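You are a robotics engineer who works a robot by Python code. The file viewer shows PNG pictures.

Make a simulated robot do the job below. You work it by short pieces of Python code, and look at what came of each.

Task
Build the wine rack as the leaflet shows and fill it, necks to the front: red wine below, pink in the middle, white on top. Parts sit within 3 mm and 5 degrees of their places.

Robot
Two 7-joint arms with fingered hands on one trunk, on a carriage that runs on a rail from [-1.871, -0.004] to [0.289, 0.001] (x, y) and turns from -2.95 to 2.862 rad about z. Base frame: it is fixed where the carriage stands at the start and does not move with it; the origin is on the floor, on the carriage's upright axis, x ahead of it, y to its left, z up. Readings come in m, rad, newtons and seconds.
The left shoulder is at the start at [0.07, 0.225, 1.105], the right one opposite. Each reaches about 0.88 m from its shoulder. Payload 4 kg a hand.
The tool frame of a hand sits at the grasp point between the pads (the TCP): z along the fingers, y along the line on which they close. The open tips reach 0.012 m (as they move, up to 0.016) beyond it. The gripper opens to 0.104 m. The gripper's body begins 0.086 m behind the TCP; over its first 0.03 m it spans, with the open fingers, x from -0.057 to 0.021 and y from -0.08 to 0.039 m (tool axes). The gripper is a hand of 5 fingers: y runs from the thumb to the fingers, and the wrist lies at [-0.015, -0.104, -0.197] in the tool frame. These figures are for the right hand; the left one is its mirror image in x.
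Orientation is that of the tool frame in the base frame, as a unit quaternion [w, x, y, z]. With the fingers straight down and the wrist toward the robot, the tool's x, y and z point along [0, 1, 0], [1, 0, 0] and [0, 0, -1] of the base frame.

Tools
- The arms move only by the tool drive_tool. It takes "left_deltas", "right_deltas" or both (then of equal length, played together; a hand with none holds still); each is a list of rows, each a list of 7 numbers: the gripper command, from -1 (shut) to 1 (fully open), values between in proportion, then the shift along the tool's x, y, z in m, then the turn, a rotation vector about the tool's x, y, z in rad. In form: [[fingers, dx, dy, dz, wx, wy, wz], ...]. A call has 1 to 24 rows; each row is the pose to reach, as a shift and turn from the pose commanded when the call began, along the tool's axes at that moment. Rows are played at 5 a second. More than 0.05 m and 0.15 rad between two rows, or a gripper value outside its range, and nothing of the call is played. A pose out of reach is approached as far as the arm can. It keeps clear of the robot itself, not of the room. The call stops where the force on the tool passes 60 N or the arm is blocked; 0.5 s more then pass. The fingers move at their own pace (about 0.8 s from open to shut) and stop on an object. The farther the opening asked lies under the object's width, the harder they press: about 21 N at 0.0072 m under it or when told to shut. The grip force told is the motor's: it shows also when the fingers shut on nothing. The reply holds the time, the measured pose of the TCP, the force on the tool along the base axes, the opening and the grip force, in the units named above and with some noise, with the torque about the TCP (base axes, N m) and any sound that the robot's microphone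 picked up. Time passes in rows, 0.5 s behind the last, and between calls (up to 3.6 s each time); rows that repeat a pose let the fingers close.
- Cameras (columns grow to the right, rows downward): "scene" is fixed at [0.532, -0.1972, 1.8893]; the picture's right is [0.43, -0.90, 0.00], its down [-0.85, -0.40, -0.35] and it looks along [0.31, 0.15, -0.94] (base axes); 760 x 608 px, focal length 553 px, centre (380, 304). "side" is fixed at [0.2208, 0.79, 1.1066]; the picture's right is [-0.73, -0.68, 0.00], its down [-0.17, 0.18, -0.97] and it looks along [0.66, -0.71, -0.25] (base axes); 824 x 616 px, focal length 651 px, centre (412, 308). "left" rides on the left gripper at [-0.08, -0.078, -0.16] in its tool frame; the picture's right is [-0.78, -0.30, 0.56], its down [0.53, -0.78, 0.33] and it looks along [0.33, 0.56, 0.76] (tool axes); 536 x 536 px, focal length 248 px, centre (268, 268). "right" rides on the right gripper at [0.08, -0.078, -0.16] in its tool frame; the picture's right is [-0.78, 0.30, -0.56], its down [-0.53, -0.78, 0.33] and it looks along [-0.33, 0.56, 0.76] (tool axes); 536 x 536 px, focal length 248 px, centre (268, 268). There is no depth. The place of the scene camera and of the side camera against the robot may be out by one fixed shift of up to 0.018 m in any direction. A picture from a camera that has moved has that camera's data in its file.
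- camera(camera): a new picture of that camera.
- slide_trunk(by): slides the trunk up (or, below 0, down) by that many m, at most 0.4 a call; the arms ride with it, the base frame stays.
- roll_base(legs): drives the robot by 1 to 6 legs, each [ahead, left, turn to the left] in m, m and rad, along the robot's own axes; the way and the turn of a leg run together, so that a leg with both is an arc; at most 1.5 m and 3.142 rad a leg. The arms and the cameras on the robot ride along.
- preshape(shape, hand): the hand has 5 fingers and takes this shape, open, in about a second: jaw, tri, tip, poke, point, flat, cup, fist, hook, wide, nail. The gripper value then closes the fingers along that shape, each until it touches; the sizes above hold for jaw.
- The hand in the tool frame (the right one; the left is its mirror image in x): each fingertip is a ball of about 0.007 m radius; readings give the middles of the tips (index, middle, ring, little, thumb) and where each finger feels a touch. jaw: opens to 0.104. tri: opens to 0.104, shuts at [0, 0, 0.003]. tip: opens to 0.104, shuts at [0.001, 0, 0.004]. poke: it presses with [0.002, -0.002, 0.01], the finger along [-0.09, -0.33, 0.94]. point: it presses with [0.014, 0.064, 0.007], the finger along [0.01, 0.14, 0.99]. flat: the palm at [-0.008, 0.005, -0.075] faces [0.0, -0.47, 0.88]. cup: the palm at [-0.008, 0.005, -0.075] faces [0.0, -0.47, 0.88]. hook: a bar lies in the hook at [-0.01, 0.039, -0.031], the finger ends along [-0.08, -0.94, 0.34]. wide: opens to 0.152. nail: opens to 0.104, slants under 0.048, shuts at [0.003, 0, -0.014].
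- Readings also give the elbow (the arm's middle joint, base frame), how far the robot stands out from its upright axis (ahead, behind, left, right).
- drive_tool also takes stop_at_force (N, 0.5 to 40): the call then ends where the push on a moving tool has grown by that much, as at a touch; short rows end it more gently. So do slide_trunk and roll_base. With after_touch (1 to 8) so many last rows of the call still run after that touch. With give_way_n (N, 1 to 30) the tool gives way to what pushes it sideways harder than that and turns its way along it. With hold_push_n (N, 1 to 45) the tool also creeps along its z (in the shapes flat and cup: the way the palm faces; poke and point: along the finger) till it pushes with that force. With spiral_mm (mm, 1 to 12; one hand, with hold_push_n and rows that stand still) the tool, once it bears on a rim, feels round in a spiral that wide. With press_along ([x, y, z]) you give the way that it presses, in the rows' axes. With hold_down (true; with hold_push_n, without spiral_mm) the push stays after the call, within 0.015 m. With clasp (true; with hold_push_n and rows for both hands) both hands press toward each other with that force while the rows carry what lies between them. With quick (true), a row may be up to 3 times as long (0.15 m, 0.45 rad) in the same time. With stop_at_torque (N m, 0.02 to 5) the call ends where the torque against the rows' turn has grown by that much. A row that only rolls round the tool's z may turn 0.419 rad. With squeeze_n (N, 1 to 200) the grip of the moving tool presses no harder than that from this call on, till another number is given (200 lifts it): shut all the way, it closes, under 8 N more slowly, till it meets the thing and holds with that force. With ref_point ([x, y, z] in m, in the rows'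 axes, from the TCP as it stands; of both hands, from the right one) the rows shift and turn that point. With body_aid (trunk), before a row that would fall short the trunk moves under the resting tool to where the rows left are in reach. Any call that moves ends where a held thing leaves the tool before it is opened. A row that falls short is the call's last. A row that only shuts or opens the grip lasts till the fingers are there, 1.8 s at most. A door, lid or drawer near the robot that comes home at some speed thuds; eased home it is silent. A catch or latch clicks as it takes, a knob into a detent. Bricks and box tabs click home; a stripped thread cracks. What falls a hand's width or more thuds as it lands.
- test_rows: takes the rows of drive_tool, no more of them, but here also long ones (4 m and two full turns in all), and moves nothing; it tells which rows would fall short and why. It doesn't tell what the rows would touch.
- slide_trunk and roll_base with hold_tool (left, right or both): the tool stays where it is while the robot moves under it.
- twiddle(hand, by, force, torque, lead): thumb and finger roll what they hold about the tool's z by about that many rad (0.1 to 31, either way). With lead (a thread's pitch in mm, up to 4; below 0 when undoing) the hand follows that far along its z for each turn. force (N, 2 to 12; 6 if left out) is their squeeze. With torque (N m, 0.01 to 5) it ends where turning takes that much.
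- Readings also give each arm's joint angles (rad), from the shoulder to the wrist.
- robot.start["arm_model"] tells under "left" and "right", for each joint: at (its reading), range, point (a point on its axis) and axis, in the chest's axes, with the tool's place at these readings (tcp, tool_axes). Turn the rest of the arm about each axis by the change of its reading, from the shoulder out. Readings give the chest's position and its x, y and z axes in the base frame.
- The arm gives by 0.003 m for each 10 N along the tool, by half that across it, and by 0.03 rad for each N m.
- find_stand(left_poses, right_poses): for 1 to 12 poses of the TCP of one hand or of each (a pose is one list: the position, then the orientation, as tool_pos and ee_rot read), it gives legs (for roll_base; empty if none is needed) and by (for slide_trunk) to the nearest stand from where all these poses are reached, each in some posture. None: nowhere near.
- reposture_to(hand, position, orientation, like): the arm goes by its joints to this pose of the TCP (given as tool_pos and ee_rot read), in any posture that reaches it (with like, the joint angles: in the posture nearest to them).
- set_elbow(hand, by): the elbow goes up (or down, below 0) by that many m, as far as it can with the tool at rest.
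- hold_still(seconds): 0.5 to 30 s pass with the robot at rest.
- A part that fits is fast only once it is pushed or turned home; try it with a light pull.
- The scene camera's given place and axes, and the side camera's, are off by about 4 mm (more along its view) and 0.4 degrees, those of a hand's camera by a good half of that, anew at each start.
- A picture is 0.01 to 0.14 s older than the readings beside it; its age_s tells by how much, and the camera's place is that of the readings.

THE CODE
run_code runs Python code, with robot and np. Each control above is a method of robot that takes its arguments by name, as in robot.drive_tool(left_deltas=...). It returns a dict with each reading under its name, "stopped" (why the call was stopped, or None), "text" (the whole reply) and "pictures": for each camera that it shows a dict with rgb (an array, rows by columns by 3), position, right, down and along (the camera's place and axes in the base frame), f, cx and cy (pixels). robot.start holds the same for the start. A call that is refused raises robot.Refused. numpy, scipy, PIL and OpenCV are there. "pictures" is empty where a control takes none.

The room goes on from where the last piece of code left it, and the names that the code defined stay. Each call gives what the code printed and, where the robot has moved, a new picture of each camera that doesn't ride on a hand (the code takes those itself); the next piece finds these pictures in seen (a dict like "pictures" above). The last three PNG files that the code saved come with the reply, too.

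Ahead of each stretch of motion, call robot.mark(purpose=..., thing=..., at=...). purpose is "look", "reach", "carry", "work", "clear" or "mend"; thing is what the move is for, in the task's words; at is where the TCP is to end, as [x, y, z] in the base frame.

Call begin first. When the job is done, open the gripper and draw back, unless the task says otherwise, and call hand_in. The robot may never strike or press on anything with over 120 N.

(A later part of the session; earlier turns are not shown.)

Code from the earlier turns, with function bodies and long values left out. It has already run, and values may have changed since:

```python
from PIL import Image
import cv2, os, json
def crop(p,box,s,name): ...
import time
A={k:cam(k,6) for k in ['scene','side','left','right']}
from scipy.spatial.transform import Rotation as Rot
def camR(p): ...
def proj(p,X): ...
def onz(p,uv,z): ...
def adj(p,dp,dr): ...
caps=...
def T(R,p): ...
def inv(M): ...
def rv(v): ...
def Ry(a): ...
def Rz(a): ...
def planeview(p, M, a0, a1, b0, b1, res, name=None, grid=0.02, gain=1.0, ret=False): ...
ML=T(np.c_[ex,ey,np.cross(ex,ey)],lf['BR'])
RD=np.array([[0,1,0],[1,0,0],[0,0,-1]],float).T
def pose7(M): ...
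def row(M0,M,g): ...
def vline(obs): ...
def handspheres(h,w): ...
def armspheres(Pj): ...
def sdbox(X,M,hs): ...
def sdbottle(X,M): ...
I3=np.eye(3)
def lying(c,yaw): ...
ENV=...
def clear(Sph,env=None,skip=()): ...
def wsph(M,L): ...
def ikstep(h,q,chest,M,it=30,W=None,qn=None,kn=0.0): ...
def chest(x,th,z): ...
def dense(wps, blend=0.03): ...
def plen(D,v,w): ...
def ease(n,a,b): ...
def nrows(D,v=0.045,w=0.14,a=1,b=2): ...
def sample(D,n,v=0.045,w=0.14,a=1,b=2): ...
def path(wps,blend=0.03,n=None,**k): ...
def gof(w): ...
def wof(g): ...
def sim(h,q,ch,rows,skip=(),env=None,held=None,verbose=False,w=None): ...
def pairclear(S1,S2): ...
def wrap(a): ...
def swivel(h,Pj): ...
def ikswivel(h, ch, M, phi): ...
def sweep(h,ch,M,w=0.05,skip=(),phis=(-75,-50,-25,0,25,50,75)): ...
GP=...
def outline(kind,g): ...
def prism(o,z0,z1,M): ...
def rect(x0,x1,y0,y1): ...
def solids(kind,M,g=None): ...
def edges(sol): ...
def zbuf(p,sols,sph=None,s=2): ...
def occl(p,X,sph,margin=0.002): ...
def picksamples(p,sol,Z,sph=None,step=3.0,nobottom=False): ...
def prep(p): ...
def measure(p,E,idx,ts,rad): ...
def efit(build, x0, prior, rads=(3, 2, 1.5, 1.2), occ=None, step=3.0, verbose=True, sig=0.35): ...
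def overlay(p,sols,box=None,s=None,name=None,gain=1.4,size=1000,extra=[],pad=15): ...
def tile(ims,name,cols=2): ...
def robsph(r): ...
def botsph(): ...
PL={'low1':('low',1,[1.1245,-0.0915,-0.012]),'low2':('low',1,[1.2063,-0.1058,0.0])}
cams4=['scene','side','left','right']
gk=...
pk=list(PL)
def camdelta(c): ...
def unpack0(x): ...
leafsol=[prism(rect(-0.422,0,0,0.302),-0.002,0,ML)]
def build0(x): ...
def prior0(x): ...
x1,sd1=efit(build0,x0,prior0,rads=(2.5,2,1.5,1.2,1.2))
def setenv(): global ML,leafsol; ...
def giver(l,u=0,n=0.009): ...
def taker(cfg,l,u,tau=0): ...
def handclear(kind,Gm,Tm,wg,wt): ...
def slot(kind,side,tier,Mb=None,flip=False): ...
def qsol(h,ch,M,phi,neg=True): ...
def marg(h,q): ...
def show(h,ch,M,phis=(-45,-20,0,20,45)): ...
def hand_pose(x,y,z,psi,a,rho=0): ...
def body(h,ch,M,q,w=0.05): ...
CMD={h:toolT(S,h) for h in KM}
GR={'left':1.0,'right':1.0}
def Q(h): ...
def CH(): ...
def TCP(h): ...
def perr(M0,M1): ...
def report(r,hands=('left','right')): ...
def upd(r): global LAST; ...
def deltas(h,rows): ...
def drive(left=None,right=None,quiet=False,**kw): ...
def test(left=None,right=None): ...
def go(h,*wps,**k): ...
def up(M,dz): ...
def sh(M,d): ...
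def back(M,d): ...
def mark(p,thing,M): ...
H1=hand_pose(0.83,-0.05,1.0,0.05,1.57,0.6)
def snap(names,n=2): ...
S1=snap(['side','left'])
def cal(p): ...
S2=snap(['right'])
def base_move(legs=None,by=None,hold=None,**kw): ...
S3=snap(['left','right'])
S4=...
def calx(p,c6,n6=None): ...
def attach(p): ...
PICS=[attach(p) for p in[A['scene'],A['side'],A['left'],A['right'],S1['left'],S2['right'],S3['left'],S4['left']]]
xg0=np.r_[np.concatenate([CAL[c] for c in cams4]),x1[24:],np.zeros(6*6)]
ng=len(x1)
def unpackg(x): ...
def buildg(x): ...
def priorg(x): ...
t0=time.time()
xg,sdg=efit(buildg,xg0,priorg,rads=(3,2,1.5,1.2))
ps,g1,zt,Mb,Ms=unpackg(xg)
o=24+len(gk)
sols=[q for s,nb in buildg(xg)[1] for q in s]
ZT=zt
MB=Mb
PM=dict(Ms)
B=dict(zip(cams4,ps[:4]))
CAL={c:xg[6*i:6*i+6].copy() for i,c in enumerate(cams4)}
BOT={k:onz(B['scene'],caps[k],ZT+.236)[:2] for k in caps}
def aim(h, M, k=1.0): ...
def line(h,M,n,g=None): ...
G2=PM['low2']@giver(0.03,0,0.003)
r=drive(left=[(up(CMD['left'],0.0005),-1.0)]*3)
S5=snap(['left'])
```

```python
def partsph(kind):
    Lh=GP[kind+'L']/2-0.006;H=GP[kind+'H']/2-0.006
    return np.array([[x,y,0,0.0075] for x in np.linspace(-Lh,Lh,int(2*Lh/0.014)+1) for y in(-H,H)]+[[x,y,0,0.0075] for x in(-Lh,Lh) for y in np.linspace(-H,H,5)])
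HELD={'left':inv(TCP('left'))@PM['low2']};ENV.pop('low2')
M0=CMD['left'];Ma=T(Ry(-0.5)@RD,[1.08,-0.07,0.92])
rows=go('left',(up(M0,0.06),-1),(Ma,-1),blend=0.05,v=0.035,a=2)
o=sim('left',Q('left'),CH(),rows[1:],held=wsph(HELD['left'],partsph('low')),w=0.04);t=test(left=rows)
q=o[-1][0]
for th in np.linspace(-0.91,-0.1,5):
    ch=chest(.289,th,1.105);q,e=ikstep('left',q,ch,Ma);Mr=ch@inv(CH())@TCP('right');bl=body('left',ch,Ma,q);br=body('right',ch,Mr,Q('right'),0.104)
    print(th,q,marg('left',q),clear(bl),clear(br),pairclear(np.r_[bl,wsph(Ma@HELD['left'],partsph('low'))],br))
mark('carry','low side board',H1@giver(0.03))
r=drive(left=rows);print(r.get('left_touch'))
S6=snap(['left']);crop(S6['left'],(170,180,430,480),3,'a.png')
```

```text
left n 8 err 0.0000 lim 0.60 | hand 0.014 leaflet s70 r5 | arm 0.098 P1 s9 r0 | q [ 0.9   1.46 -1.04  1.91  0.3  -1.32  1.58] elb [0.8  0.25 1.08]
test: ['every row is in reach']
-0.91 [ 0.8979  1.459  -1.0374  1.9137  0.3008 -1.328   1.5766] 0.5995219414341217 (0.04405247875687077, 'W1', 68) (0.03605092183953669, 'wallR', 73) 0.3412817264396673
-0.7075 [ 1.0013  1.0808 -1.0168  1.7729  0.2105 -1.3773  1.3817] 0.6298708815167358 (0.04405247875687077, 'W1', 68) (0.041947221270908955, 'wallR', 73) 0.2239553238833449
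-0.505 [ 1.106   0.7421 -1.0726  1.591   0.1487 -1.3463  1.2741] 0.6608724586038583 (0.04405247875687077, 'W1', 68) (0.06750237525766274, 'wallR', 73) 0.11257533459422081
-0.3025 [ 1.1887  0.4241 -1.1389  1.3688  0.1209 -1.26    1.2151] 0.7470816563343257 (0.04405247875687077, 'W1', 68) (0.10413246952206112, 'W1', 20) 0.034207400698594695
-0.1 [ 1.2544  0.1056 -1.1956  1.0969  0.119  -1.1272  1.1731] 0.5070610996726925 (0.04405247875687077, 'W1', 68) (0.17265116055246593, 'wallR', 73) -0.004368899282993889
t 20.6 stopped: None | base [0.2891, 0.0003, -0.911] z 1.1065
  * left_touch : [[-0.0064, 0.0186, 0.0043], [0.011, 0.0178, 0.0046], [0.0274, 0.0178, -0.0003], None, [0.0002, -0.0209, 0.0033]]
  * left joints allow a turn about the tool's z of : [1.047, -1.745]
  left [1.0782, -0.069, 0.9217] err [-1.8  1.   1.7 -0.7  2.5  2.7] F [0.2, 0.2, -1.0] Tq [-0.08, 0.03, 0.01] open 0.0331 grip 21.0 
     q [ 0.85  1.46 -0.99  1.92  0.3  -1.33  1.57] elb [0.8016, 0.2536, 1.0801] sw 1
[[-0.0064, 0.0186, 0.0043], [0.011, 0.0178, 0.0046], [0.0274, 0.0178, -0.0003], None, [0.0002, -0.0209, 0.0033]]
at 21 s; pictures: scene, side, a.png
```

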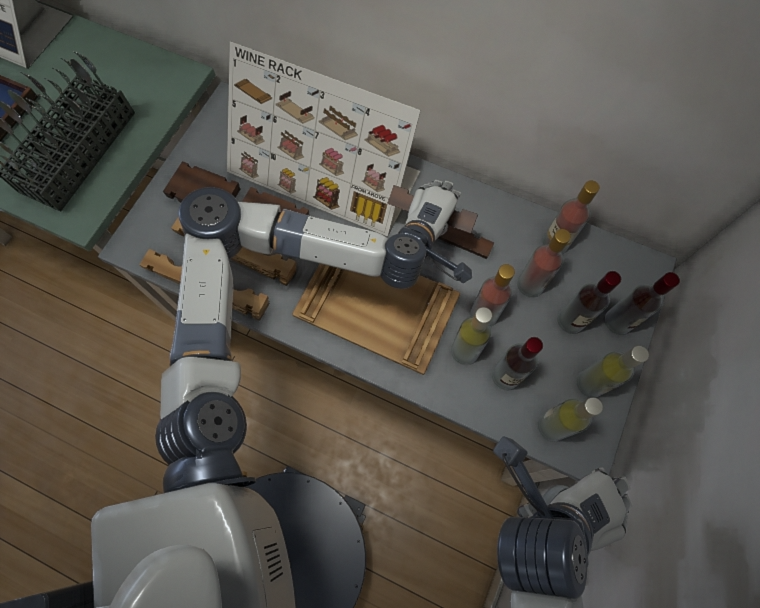

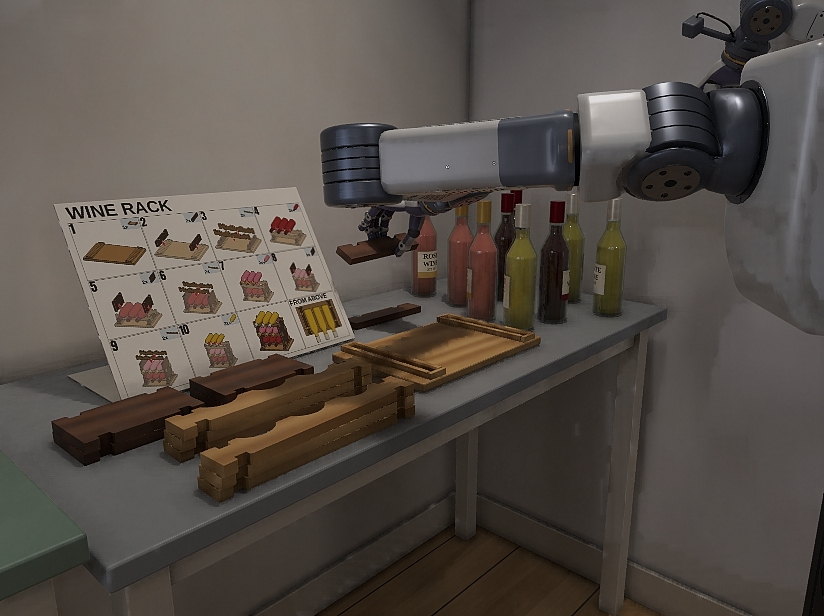

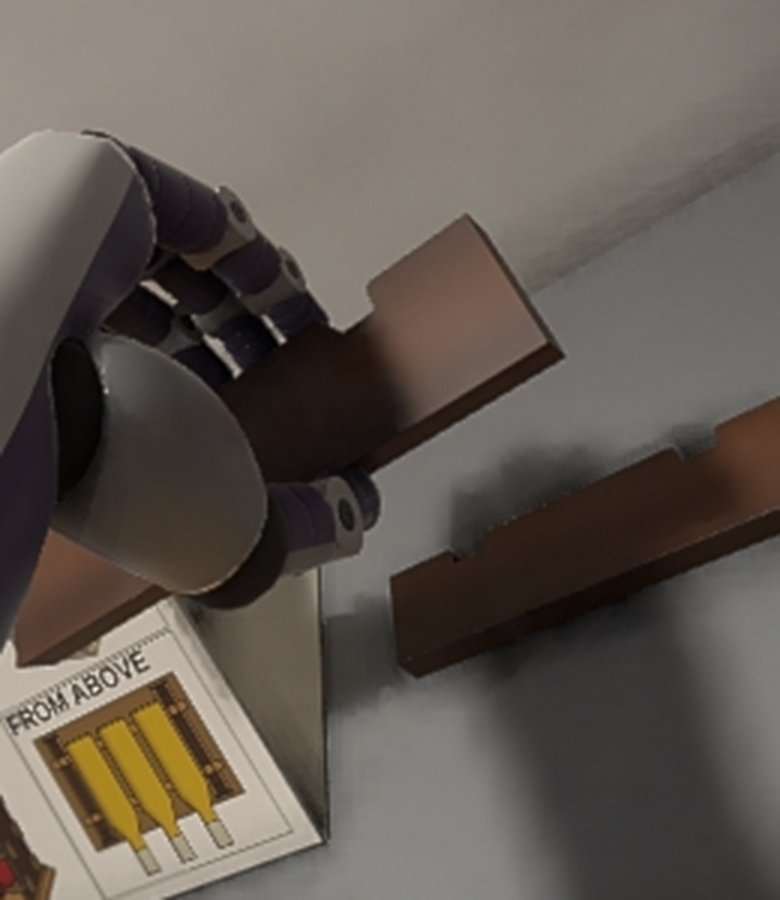

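```python
def dM(M,x): return T(rv(x[3:6])@M[:3,:3],M[:3,3]+x[:3])
def known(skip=()):
    return [(solids('base',MB),False)]+[(solids(PL[k][0],PM[k]),False) for k in PM if k not in skip]
def fitpart(pics,kind,M0,sp=0.004,sr=0.04,rads=(5,3,2,1.3),extra=[],verbose=True):
    ps=[attach(p) for p in pics];cs=[calx(p,CAL[p['name']]) for p in ps];n=len(ps)
    def build(x): return [adj(c,x[6+6*i:9+6*i],x[9+6*i:12+6*i]) for i,c in enumerate(cs)],[(solids(kind,dM(M0,x)),False)],extra
    def prior(x):
        d=x[6:].reshape(-1,6);k=np.array([[0.0006]*3+[0.002]*3 if p['name'] in('left','right') else [0.0008]*3+[0.0005]*3 for p in ps]);return np.r_[x[:3]/sp,x[3:6]/sr,(d/k).ravel()]
    x,s=efit(build,np.zeros(6+6*n),prior,rads=rads,verbose=verbose)
    if verbose: print('  moved',np.round(x[:6]*1000,1),'sd',np.round(s[:6]*1000,1))
    return dM(M0,x),build(x)[0]
def rel(M): return np.round(np.r_[M[:3,3]*1000,np.degrees(Rot.from_matrix(M[:3,:3]).as_rotvec())],1)
PM.pop('low2')
Mp,cs=fitpart([S6['left']],'low',TCP('left')@HELD['left']);print(rel(inv(HELD['left'])@inv(TCP('left'))@Mp));HELD['left']=inv(TCP('left'))@Mp
overlay(cs[0],solids('low',Mp),name='a.png',gain=2,size=700)
planeview(cs[0],ML,-0.115,0,0,0.11,0.00012,'b.png',grid=0,gain=1.3)
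th=-0.45;ch=chest(.289,th,1.105);q=Q('left')
for t_ in np.linspace(-0.91,th,6): q,e=ikstep('left',q,chest(.289,t_,1.105),CMD['left'])
Mr=ch@inv(CH())@CMD['right'];print(Mr[:3,3])
TK1=taker(1,-0.045,0.008,0.55)
for H in[(0.88,-0.06,1.02,0,1.57,0.55),(0.9,-0.06,1.0,-0.1,1.5,0.55),(0.86,-0.07,1.03,-0.1,1.57,0.55)]:
    H1=hand_pose(*H);Gm=H1@inv(HELD['left']);Tw=back(H1@TK1,0.05);print(H)
    n=12;rl=path([(CMD['left'],-1),(Gm,-1)],n=n);rr=path([(Mr,1),(Tw,gof(0.048))],n=n,a=6)
    ol=sim('left',q,ch,rl,held=wsph(HELD['left'],partsph('low')),w=0.04);orr=sim('right',Q('right'),ch,rr);print([round(float(pairclear(a[1],b[1])),3) for a,b in zip(ol,orr)])
```

```text
fit: [(118, 0.48)]
  moved [  1.   -0.6  -2.3   3.9 -19.5  16.4] sd [ 1.2  0.7  1.1  9.  17.1  9.5]
[ 0.6 -0.3 -2.5  1.1  0.6  0.7]
[ 0.789  -0.2029  1.1009]
(0.88, -0.06, 1.02, 0, 1.57, 0.55)
left n 12 err 0.0000 lim 0.33 | hand 0.025 W1 s68 r1 | arm 0.100 r1_3 s4 r7 | q [ 1.03  0.83 -1.59  2.19 -1.07 -1.54  1.07] elb [0.74 0.29 0.98]
right n 12 err 0.0000 lim 0.17 | hand 0.095 W1 s10 r3 | arm 0.082 wallR s4 r0 | q [ 1.96 -0.23 -1.46  1.07  1.39 -1.36  0.91] elb [ 0.57 -0.28  1.23]
[0.077, 0.069, 0.074, 0.083, 0.076, 0.069, 0.049, 0.037, 0.026, 0.026, 0.026, 0.026]
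(0.9, -0.06, 1.0, -0.1, 1.5, 0.55)
left n 12 err 0.0000 lim 0.35 | hand 0.028 W1 s68 r1 | arm 0.100 r1_3 s4 r7 | q [ 0.97  0.9  -1.52  2.17 -1.04 -1.37  1.19] elb [0.73 0.32 0.98]
right n 12 err 0.0000 lim 0.04 | hand 0.089 W1 s10 r4 | arm 0.082 wallR s4 r0 | q [ 1.93 -0.37 -1.48  0.79  1.41 -1.39  0.85] elb [ 0.58 -0.23  1.22]
[0.078, 0.071, 0.076, 0.089, 0.083, 0.072, 0.051, 0.036, 0.025, 0.024, 0.027, 0.026]
(0.86, -0.07, 1.03, -0.1, 1.57, 0.55)
left n 12 err 0.0000 lim 0.26 | hand 0.028 W1 s68 r1 | arm 0.101 r1_3 s4 r7 | q [ 1.02  0.85 -1.57  2.26 -1.08 -1.46  1.07] elb [0.74 0.3  0.98]
right n 12 err 0.0000 lim 0.20 | hand 0.096 W1 s10 r2 | arm 0.082 wallR s4 r0 | q [ 1.99 -0.2  -1.46  1.15  1.39 -1.42  1.04] elb [ 0.56 -0.29  1.24]
[0.077, 0.069, 0.075, 0.086, 0.081, 0.069, 0.051, 0.036, 0.027, 0.025, 0.027, 0.026]
at 21 s; pictures: a.png, b.png
```

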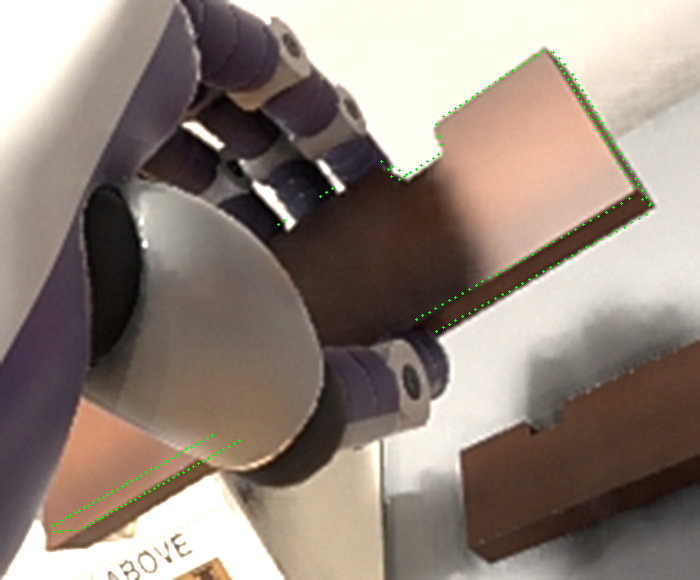

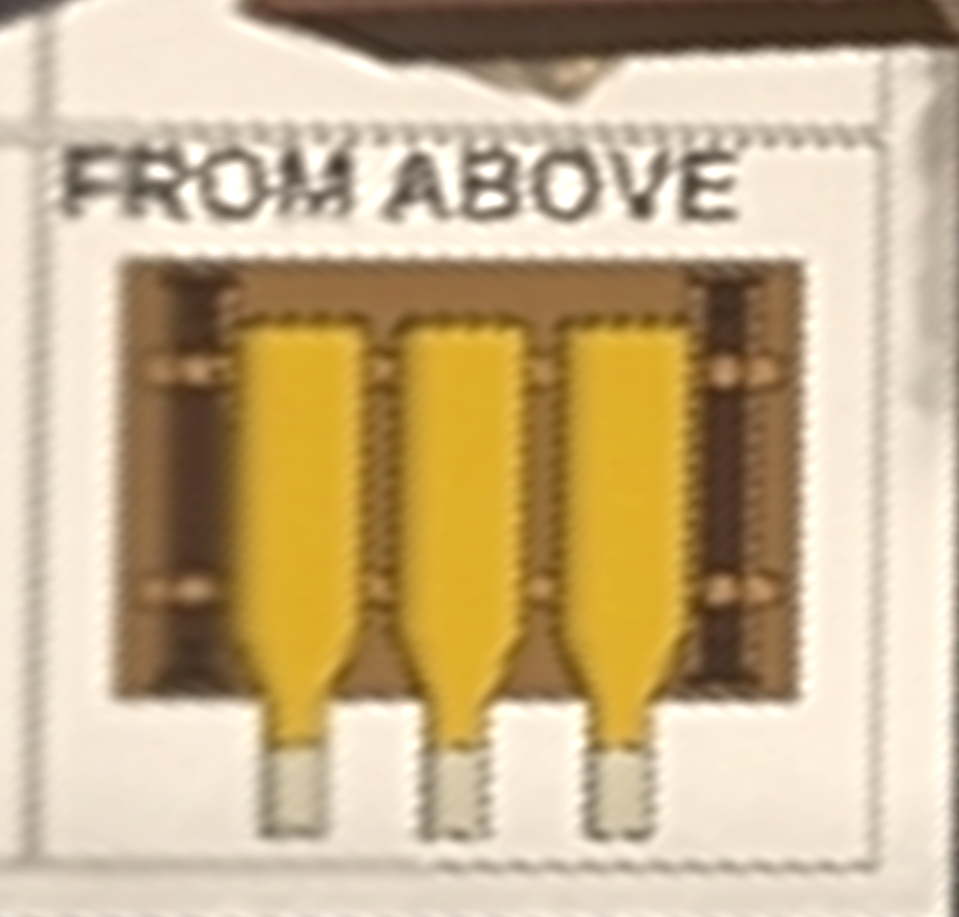

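```python
def gradmap(p,sg):
    k='g%g'%sg
    if k not in p:
        im=cv2.GaussianBlur(np.sqrt(prep(p)+0.003),(0,0),sg);gx=cv2.Sobel(im,cv2.CV_32F,1,0)/8*sg;gy=cv2.Sobel(im,cv2.CV_32F,0,1)/8*sg;p[k]=np.dstack([(gx*gx).sum(2),(gx*gy).sum(2),(gy*gy).sum(2)])
    return p[k]
def coarse(pics,sol_of,M0,pivot,sp=0.003,sr=0.08,N=1500,seed=0,extra=[]):
    rng=np.random.default_rng(seed);ps=[attach(p) for p in pics];cs=[calx(p,CAL[p['name']]) for p in ps];sol=sol_of(M0);E=edges(sol)[0];sm=[]
    for p,c in zip(ps,cs):
        idx,ts=picksamples(c,sol,zbuf(c,sol+extra),p['sph'],4.0)
        if len(idx): d=E[idx,1]-E[idx,0];sm.append((p,c,E[idx,0]+d*ts[:,None]-pivot,d/np.linalg.norm(d,axis=1)[:,None]))
    sg0=np.r_[[sp]*3,[sr]*3];mu=np.zeros(6);Cv=np.diag(sg0**2)
    for it,sg in enumerate((2.5,2.5,1.5,1.5,1.0,1.0)):
        xs=rng.multivariate_normal(mu,Cv,N);xs[0]=mu;Rs=Rot.from_rotvec(xs[:,3:]).as_matrix();sc=np.zeros(N);tot=0
        for p,c,X_,D in sm:
            Y=(np.einsum('nij,mj->nmi',Rs,X_)+pivot+xs[:,None,:3]).reshape(-1,3);u=proj(c,Y);tg=proj(c,Y+0.001*np.einsum('nij,mj->nmi',Rs,D).reshape(-1,3))-u;tg/=np.linalg.norm(tg,axis=1)[:,None]
            u=(u.reshape(N,-1,2)-.5).astype(np.float32);G=cv2.remap(gradmap(p,sg),u[...,0],u[...,1],cv2.INTER_LINEAR);tg=tg.reshape(N,-1,2);nx,ny=-tg[...,1],tg[...,0]
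            v=np.sqrt(np.maximum(G[...,0]*nx*nx+2*G[...,1]*nx*ny+G[...,2]*ny*ny,0));sc+=np.tanh(v/0.06).sum(1);tot+=len(X_)
        sc=sc/tot-0.003*((xs/sg0)**2).sum(1);b=np.argsort(-sc)[:40];mu=xs[b[:10]].mean(0);Cv=np.cov(xs[b].T)*1.2+np.diag((sg0*0.03)**2)
    x=xs[b[0]];R=rv(x[3:]);print('coarse',np.round(x*1000,1),'score %.2f'%sc[b[0]])
    return T(R@M0[:3,:3],R@(M0[:3,3]-pivot)+pivot+x[:3])
def fitheld(h,pics,kind,M0=None,name='a.png',sr=0.08,sp=0.003,size=650,extra=[]):
    M0=TCP(h)@HELD[h] if M0 is None else M0
    M1=coarse(pics,lambda M:solids(kind,M),M0,TCP(h)[:3,3],sp,sr,extra=extra);Mp,cs=fitpart(pics,kind,M1,rads=(3,2,1.5,1.2),extra=extra)
    print('  change in part frame',rel(inv(M0)@Mp));HELD[h]=inv(TCP(h))@Mp
    if name: tile([overlay(c,solids(kind,Mp),gain=1.8,size=size,extra=extra) for c in cs],name)
    return Mp
S6.update(snap(['scene','side']))
Mp=fitheld('left',[S6[c] for c in S6],'low');print(rel(inv(GV_:=giver(0.03,0,0.006))@inv(HELD['left'])))
```

```text
coarse [  -2.8   -0.9   -3.4  -13.4 -232.6   30.9] score 0.75
fit: [(138, 0.17), (46, 0.38), (73, 0.18)]
  moved [ -1.2   0.5   1.6  -5.9 -84.  -13.6] sd [ 0.7  0.6  0.6  4.1 10.9  4.7]
  change in part frame [ 0.3 -3.2  0.2 18.1 -0.9  1.8]
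[ 2.6  5.8 -1.1 18.9  0.   2.5]
at 21 s; pictures: a.png
```

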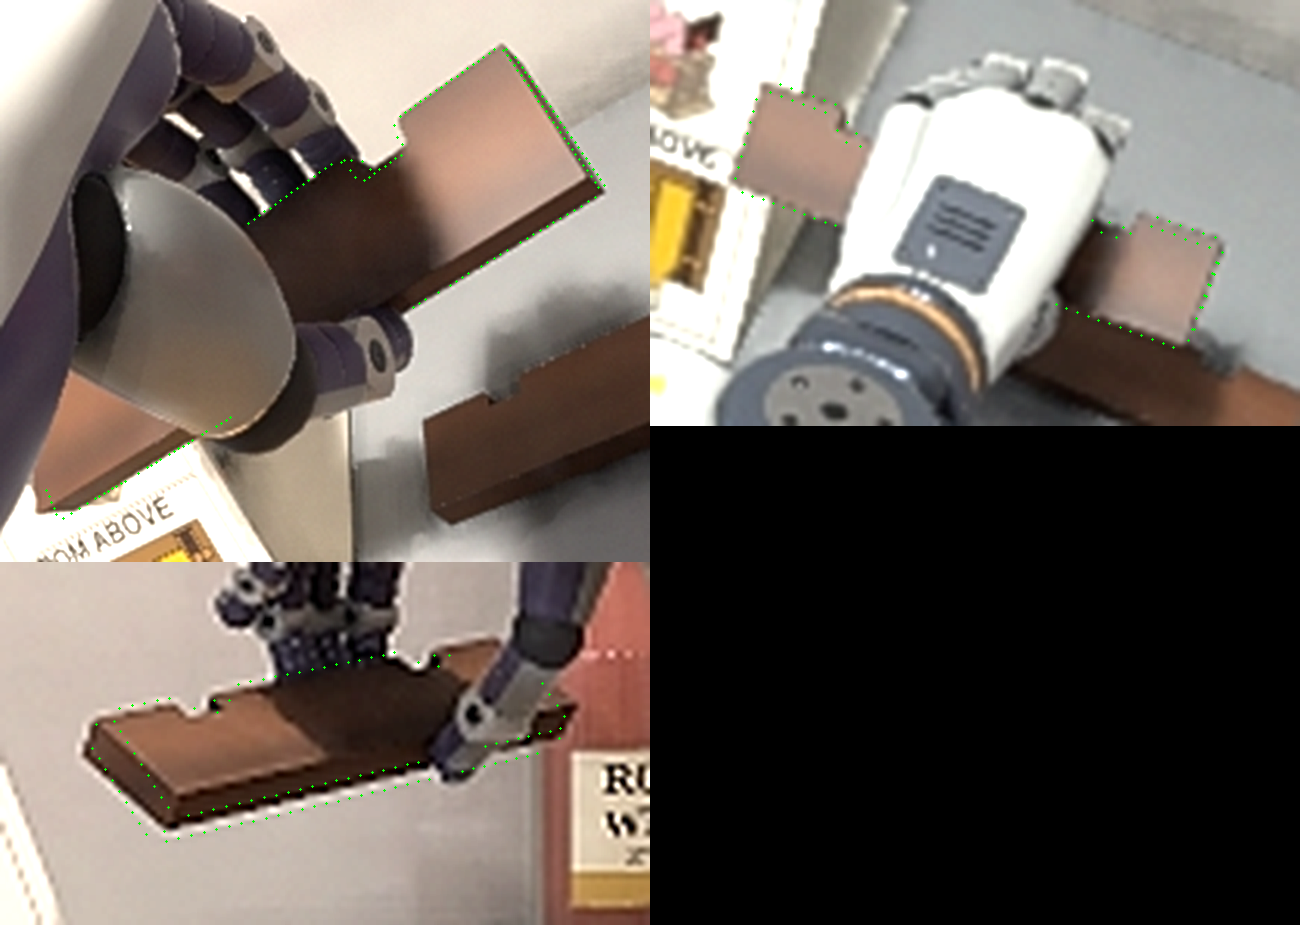

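```python
class NoZ:
    def __getitem__(s,k): return 9.0
def escore(p,c,E,idx,ts,sg=0.8):
    d=E[idx,1]-E[idx,0];Y=E[idx,0]+d*ts[:,None];u=proj(c,Y);tg=proj(c,Y+d*1e-3)-u;tg/=np.linalg.norm(tg,axis=1)[:,None];u=(u-.5).astype(np.float32)
    G=cv2.remap(gradmap(p,sg),u[None,:,0],u[None,:,1],cv2.INTER_LINEAR)[0];nx,ny=-tg[:,1],tg[:,0]
    return np.tanh(np.sqrt(np.maximum(G[:,0]*nx*nx+2*G[:,1]*nx*ny+G[:,2]*ny*ny,0))/0.04)
def multistart(pics,kind,M0,pivot,sp=0.003,sr=0.08,N=60,extra=[],seed=0):
    rng=np.random.default_rng(seed);ps=[attach(p) for p in pics];cs=[calx(p,CAL[p['name']]) for p in ps];sol=solids(kind,M0);E0=edges(sol)[0]
    sm=[(p,c)+picksamples(c,sol,zbuf(c,sol+extra),p['sph'],4.0) for p,c in zip(ps,cs)];sm=[s for s in sm if len(s[2])>3];sg0=np.r_[np.ones(3)*sp,np.ones(3)*sr];out=[]
    for k in range(N):
        x=rng.normal(size=6)*sg0*(k>0)
        for rad in(6,5,4,3,2,1.5):
            R=rv(x[3:]);E=(E0-pivot)@R.T+pivot+x[:3];Hs=np.diag(1/sg0**2);b=x/sg0**2
            for p,c,idx,ts in sm:
                uv,nr,w=measure(c,E,idx,ts,rad);Y=E[idx,0]+(E[idx,1]-E[idx,0])*ts[:,None];Rc=camR(c);Yc=(Y-c['position'])@Rc.T;r=((proj(c,Y)-uv)*nr).sum(1)
                g=np.c_[nr,-(nr*Yc[:,:2]).sum(1)/Yc[:,2]]*(c['f']/Yc[:,2:])@Rc;J=np.c_[g,np.cross(Y-pivot-x[:3],g)];w=w/(1+(r/(0.5*rad))**2)/0.5
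                Hs+=J.T@(J*w[:,None]);b+=J.T@(w*r)
            x=x-np.linalg.solve(Hs,b)
        R=rv(x[3:]);E=(E0-pivot)@R.T+pivot+x[:3];v=[escore(p,c,E,idx,ts) for p,c,idx,ts in sm];wt=np.array([len(a)**.5 for a in v]);sc=(np.array([a.mean() for a in v])*wt).sum()/wt.sum()-0.002*((x/sg0)**2).sum()
        out.append((sc,x))
    out.sort(key=lambda a:-a[0]);x=out[0][1];print('multi',np.round(x*1000,1),np.round([o[0] for o in out[:N:max(1,N//8)]],2));R=rv(x[3:])
    return T(R@M0[:3,:3],R@(M0[:3,3]-pivot)+pivot+x[:3])
def fitheld(h,pics,kind,M0=None,name='a.png',sr=0.07,sp=0.003,size=650,extra=[]):
    M0=TCP(h)@HELD[h] if M0 is None else M0
    M1=multistart(pics,kind,M0,TCP(h)[:3,3],sp,sr,extra=extra);Mp,cs=fitpart(pics,kind,M1,rads=(2,1.5,1.2),extra=extra)
    print('  change in part frame',rel(inv(M0)@Mp));HELD[h]=inv(TCP(h))@Mp
    if name: tile([overlay(c,solids(kind,Mp),gain=1.8,size=size,extra=extra) for c in cs],name)
    return Mp
HELD['left']=inv(giver(0.03,0,0.006))
t0=time.time();Mp=fitheld('left',[S6[c] for c in S6],'low');print(time.time()-t0)
```

```text
multi [ -0.9  -2.6  -3.5 -21.3   3.4  38.5] [0.85 0.84 0.75 0.71 0.69 0.67 0.64 0.57 0.45]
fit: [(147, 0.11), (44, 0.3), (61, 0.23)]
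  moved [ 0.6  0.  -0.2 -1.7 -3.1 -0.4] sd [0.7 0.6 0.6 3.8 9.1 4.4]
  change in part frame [ 2.6 -3.4 -3.1 -0.  -0.1  2.5]
3.291692018508911
at 21 s; pictures: a.png
```

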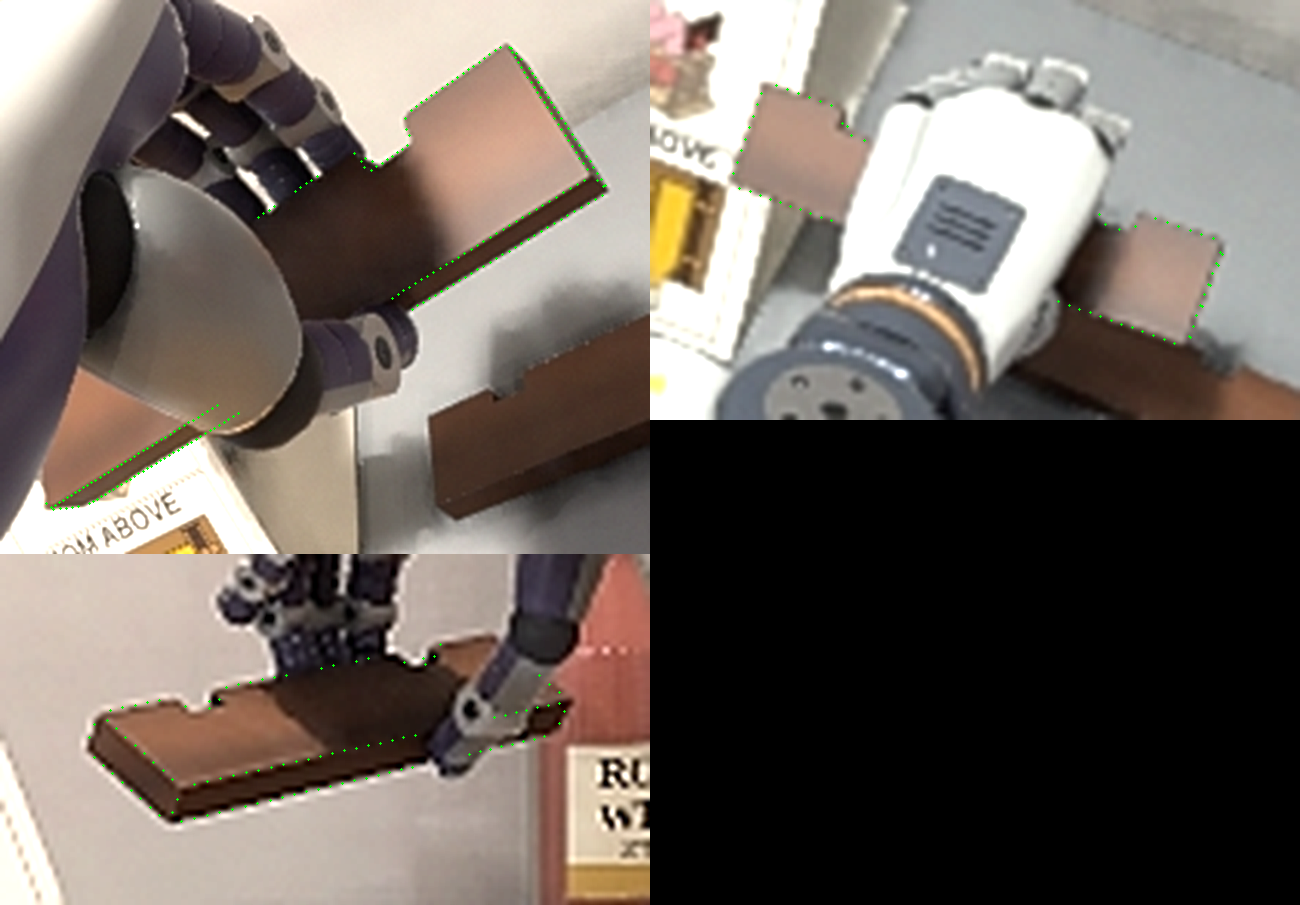

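```python
H1=hand_pose(0.87,-0.065,1.02,-0.08,1.57,0.55)
mark('carry','low side board',H1@inv(HELD['left']))
r=base_move([[0,0,0.46]],hold='left')
Gm=H1@inv(HELD['left']);Tw=back(H1@TK1,0.05)
n=12;rl=path([(CMD['left'],-1),(Gm,-1)],n=n);rr=path([(CMD['right'],1),(Tw,gof(0.046))],n=n,a=6)
def both(rl,rr,hl=None,hr=None,skipl=(),skipr=(),wl=None,wr=None):
    n=max(len(rl),len(rr));rl=rl+[rl[-1]]*(n-len(rl));rr=rr+[rr[-1]]*(n-len(rr))
    ol=sim('left',Q('left'),CH(),rl,held=None if hl is None else wsph(HELD['left'],partsph(hl)),w=wl,skip=skipl);orr=sim('right',Q('right'),CH(),rr,held=None if hr is None else wsph(HELD['right'],partsph(hr)),w=wr,skip=skipr)
    print('pair',[round(float(pairclear(a[1],b[1])),3) for a,b in zip(ol,orr)]);test(left=rl,right=rr);return ol,orr
o=both(rl,rr,hl='low',wl=0.04)
```

```text
t 25.0 stopped: None | base [0.2905, 0.0022, -0.443] z 1.1064
  * left_touch : [[-0.0053, 0.0189, 0.0039], [0.0109, 0.0179, 0.0049], [0.0276, 0.0179, -0.0003], None, [0.0007, -0.0207, 0.0028]]
  left [1.0787, -0.065, 0.9216] err [-1.8  1.   1.7 -0.7  2.5  2.7] F [-1.0, 0.1, -0.6] Tq [-0.01, 0.02, 0.01] open 0.033 grip 21.2 
     q [ 1.14  0.66 -1.11  1.54  0.15 -1.34  1.27] elb [0.7639, 0.2381, 0.9992] sw -21
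  right [0.7891, -0.2017, 1.1016] err [-0.4 -1.2 -0.2  3.9 -4.8 -2.8] F [0.2, 0.6, 0.2] Tq [-0.01, 0.02, -0.02] open 0.1035 grip 0.0 
     q [ 1.97  0.32 -1.47  1.68  1.38 -1.49  1.25] elb [0.4869, -0.443, 1.2357] sw 7
left n 12 err 0.0000 lim 0.30 | hand 0.028 W1 s68 r1 | arm 0.108 r1_3 s4 r7 | q [ 1.05  0.85 -1.63  2.21 -1.1  -1.48  1.1 ] elb [0.74 0.3  0.99]
right n 12 err 0.0000 lim 0.19 | hand 0.096 W1 s10 r3 | arm 0.082 wallR s4 r0 | q [ 1.97 -0.22 -1.47  1.11  1.37 -1.4   1.02] elb [ 0.57 -0.28  1.24]
pair [0.078, 0.071, 0.077, 0.086, 0.082, 0.07, 0.051, 0.037, 0.027, 0.026, 0.027, 0.026]
test: ['every row is in reach']
at 25 s; pictures: scene, side
```

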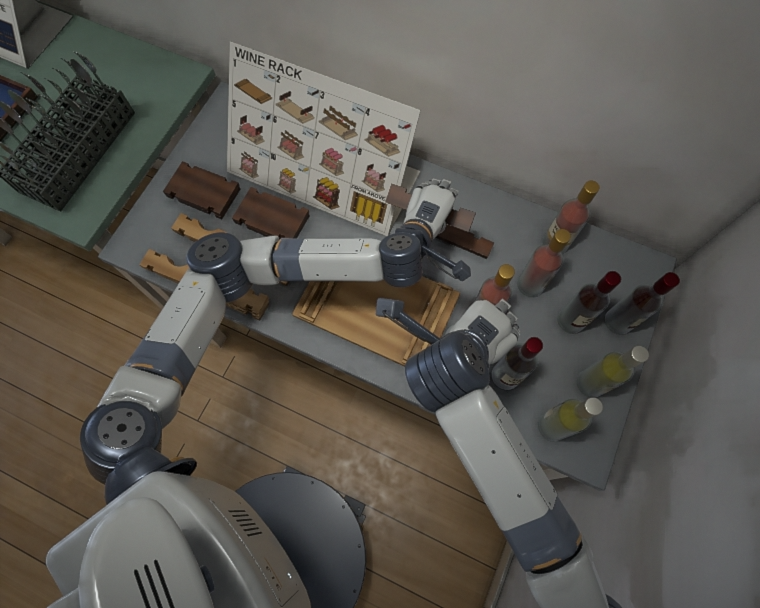

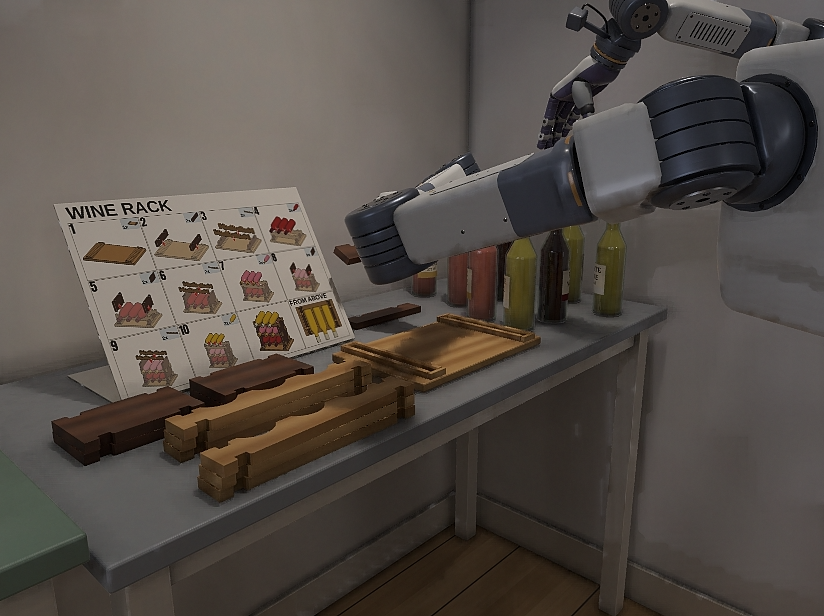

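```python
S7=snap(['right'])
r=drive(left=rl,right=rr)
S8=snap(cams4)
Mp=fitheld('left',[S8[c] for c in cams4],'low',sr=0.04)
Image.fromarray(np.hstack([S8['left']['rgb'],S8['right']['rgb']])).resize((1608,804),Image.LANCZOS).save('b.png')
```

```text
t 27.8 stopped: None | base [0.2905, 0.0022, -0.443] z 1.107
  * left_touch : [[-0.0046, 0.0194, 0.0048], [0.0108, 0.0181, 0.0038], [0.0267, 0.0175, 0.0], None, [0.0004, -0.021, 0.0033]]
  * left joints allow a turn about the tool's z of : [3.84, -2.967]
  * right joints allow a turn about the tool's z of : [0.349, -1.396]
  left [0.8574, -0.0893, 1.009] err [-1.6 -0.5  1.6 -5.4 -2.3  0. ] F [-0.5, 0.0, -0.7] Tq [-0.02, -0.02, 0.02] open 0.033 grip 20.6 
     q [ 1.04  0.86 -1.62  2.21 -1.1  -1.47  1.09] elb [0.7372, 0.3039, 0.9865] sw -5
  right [0.8717, -0.0328, 1.1007] err [-1.1 -1.9  0.4  4.2  0.4 -9.1] F [1.2, -0.6, -0.1] Tq [0.0, 0.01, 0.0] open 0.0441 grip 0.0 
     q [ 2.   -0.21 -1.51  1.12  1.41 -1.37  1.03] elb [0.5618, -0.2791, 1.2426] sw 14
multi [-2.2  1.   0.   0.5  7.7 21.2] [0.84 0.84 0.84 0.8  0.76 0.74 0.68 0.61 0.49]
fit: [(17, 0.15), (10, 0.13), (143, 0.23), (84, 0.16)]
  moved [  0.3   0.3   0.4   7.3  -8.2 -12.9] sd [0.5 0.5 0.6 2.5 5.3 4.8]
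  change in part frame [-1.3 -0.4  2.4 -0.2  0.4 -0.4]
at 28 s; pictures: scene, side, a.png, b.png
```

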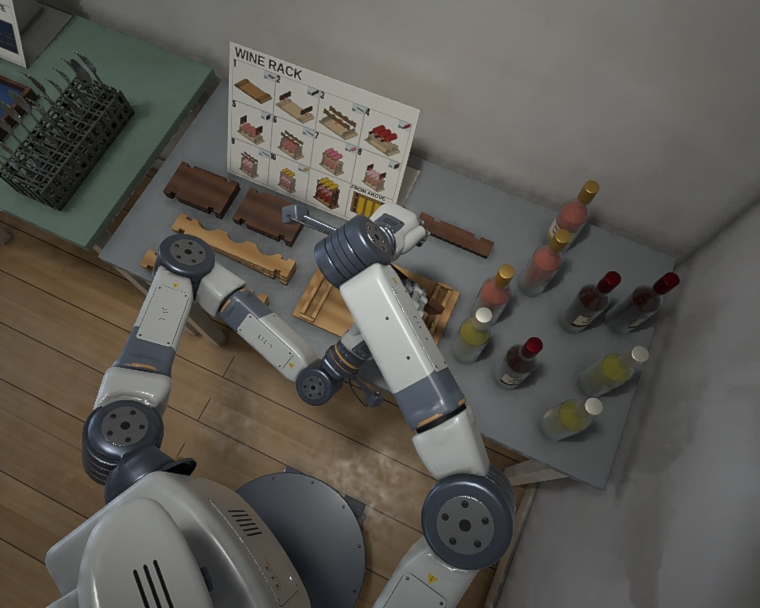

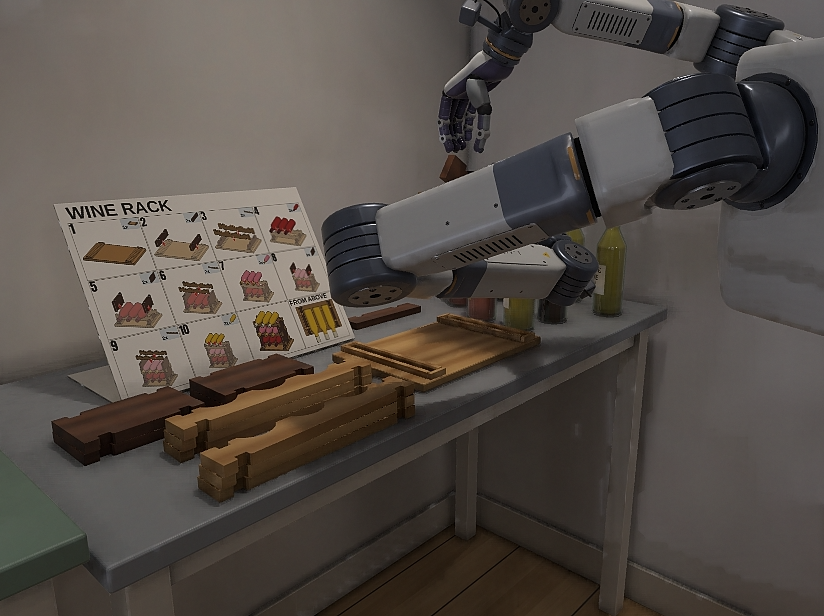

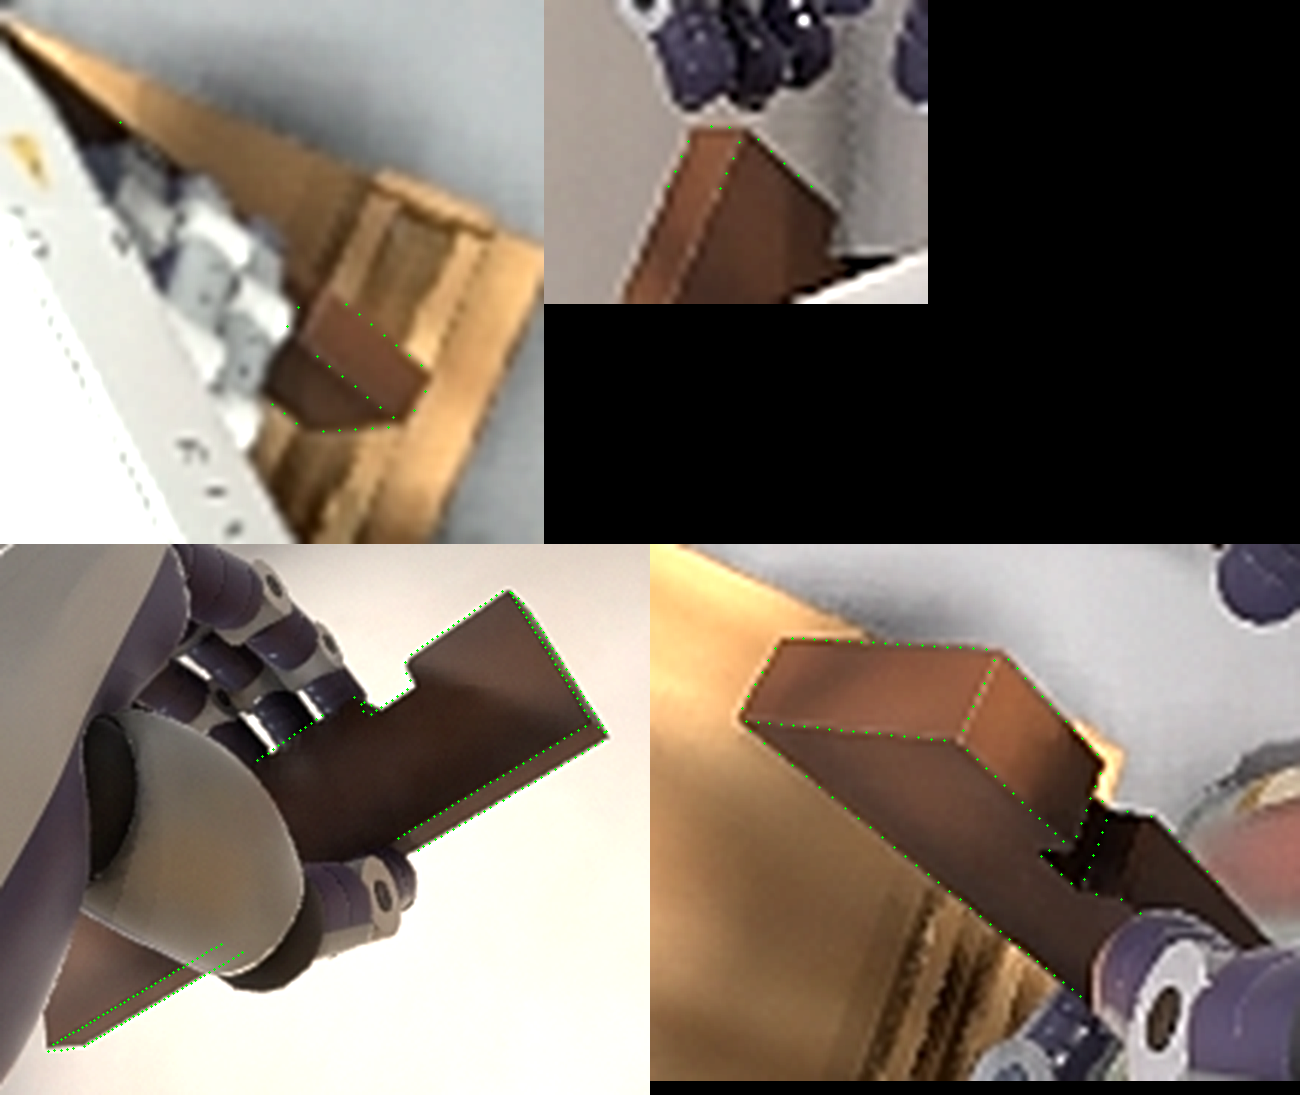

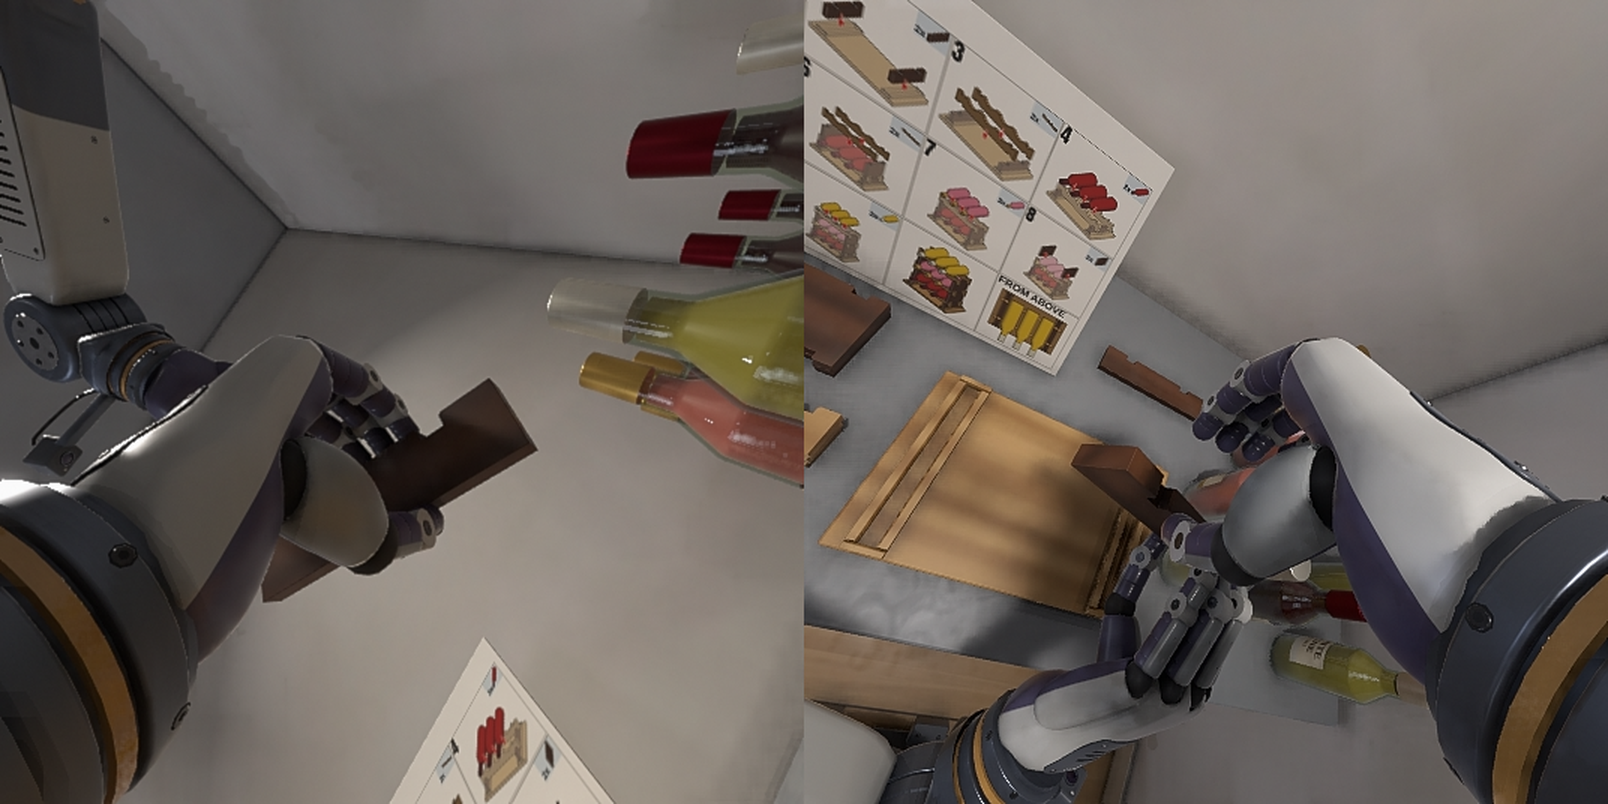

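```python
TK1=taker(1,-0.046,0.0065,0.55);Tm=Mp@TK1
print(pairclear(wsph(Tm,handspheres('right',.044)),wsph(TCP('left'),handspheres('left',.036))),perr(back(Tm,0.05),TCP('right')))
Tc=aim('right',Tm,0.7)
rows=line('right',Tc,4)+[(Tc,-1.0)]*4
test(right=rows)
mark('reach','low side board (take over)',Tm)
r=drive(right=rows);print(r['right_fingertips'],r['left_ft_force'],r['left_opening'],r['left_grip_force'])
S9=snap(['left','right'])
Image.fromarray(np.hstack([S9['left']['rgb'][150:450,120:420],S9['right']['rgb'][150:450,120:420]])).resize((1600,800),Image.LANCZOS).save('b.png')
```

```text
0.023511389398778997 [  3.2437  -4.3707  -0.7471   1.816    3.4258 -17.4906]
test: ['every row is in reach']
t 31.4 stopped: None | base [0.2905, 0.0022, -0.443] z 1.1062
  * left_mean force : [-0.11, 0.19, -0.66]
  * left_touch : [[-0.0066, 0.0189, 0.0038], [0.0108, 0.018, 0.0041], [0.0278, 0.0182, -0.0007], None, [0.0016, -0.0211, 0.0031]]
  * right_mean force : [0.29, -0.13, 0.13]
  * right_touch : [[0.0072, 0.0058, 0.0045], [-0.0112, 0.0056, 0.004], [-0.0277, 0.0045, 0.0005], None, [0.0, -0.0086, 0.0038]]
  * right joints allow a turn about the tool's z of : [0.349, -1.571]
  right [0.8695, -0.0285, 1.0527] err [ 0.2 -1.5  1.5  5.9 -3.4 -4.1] F [-0.3, 0.1, 0.3] Tq [-0.02, 0.0, 0.07] open 0.0066 grip 21.0 
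     q [ 1.94 -0.19 -1.57  1.22  1.36 -1.3   1.11] elb [0.5705, -0.2897, 1.2242] sw 15
[[0.006, 0.0111, 0.0043], [-0.0115, 0.011, 0.004], [-0.0273, 0.0106, 0.0016], [-0.0426, 0.0075, -0.012], [-0.0002, -0.0125, 0.0033]] [0.0, -1.0, -0.2] 0.0325 21.0
at 31 s; pictures: scene, side, b.png
```

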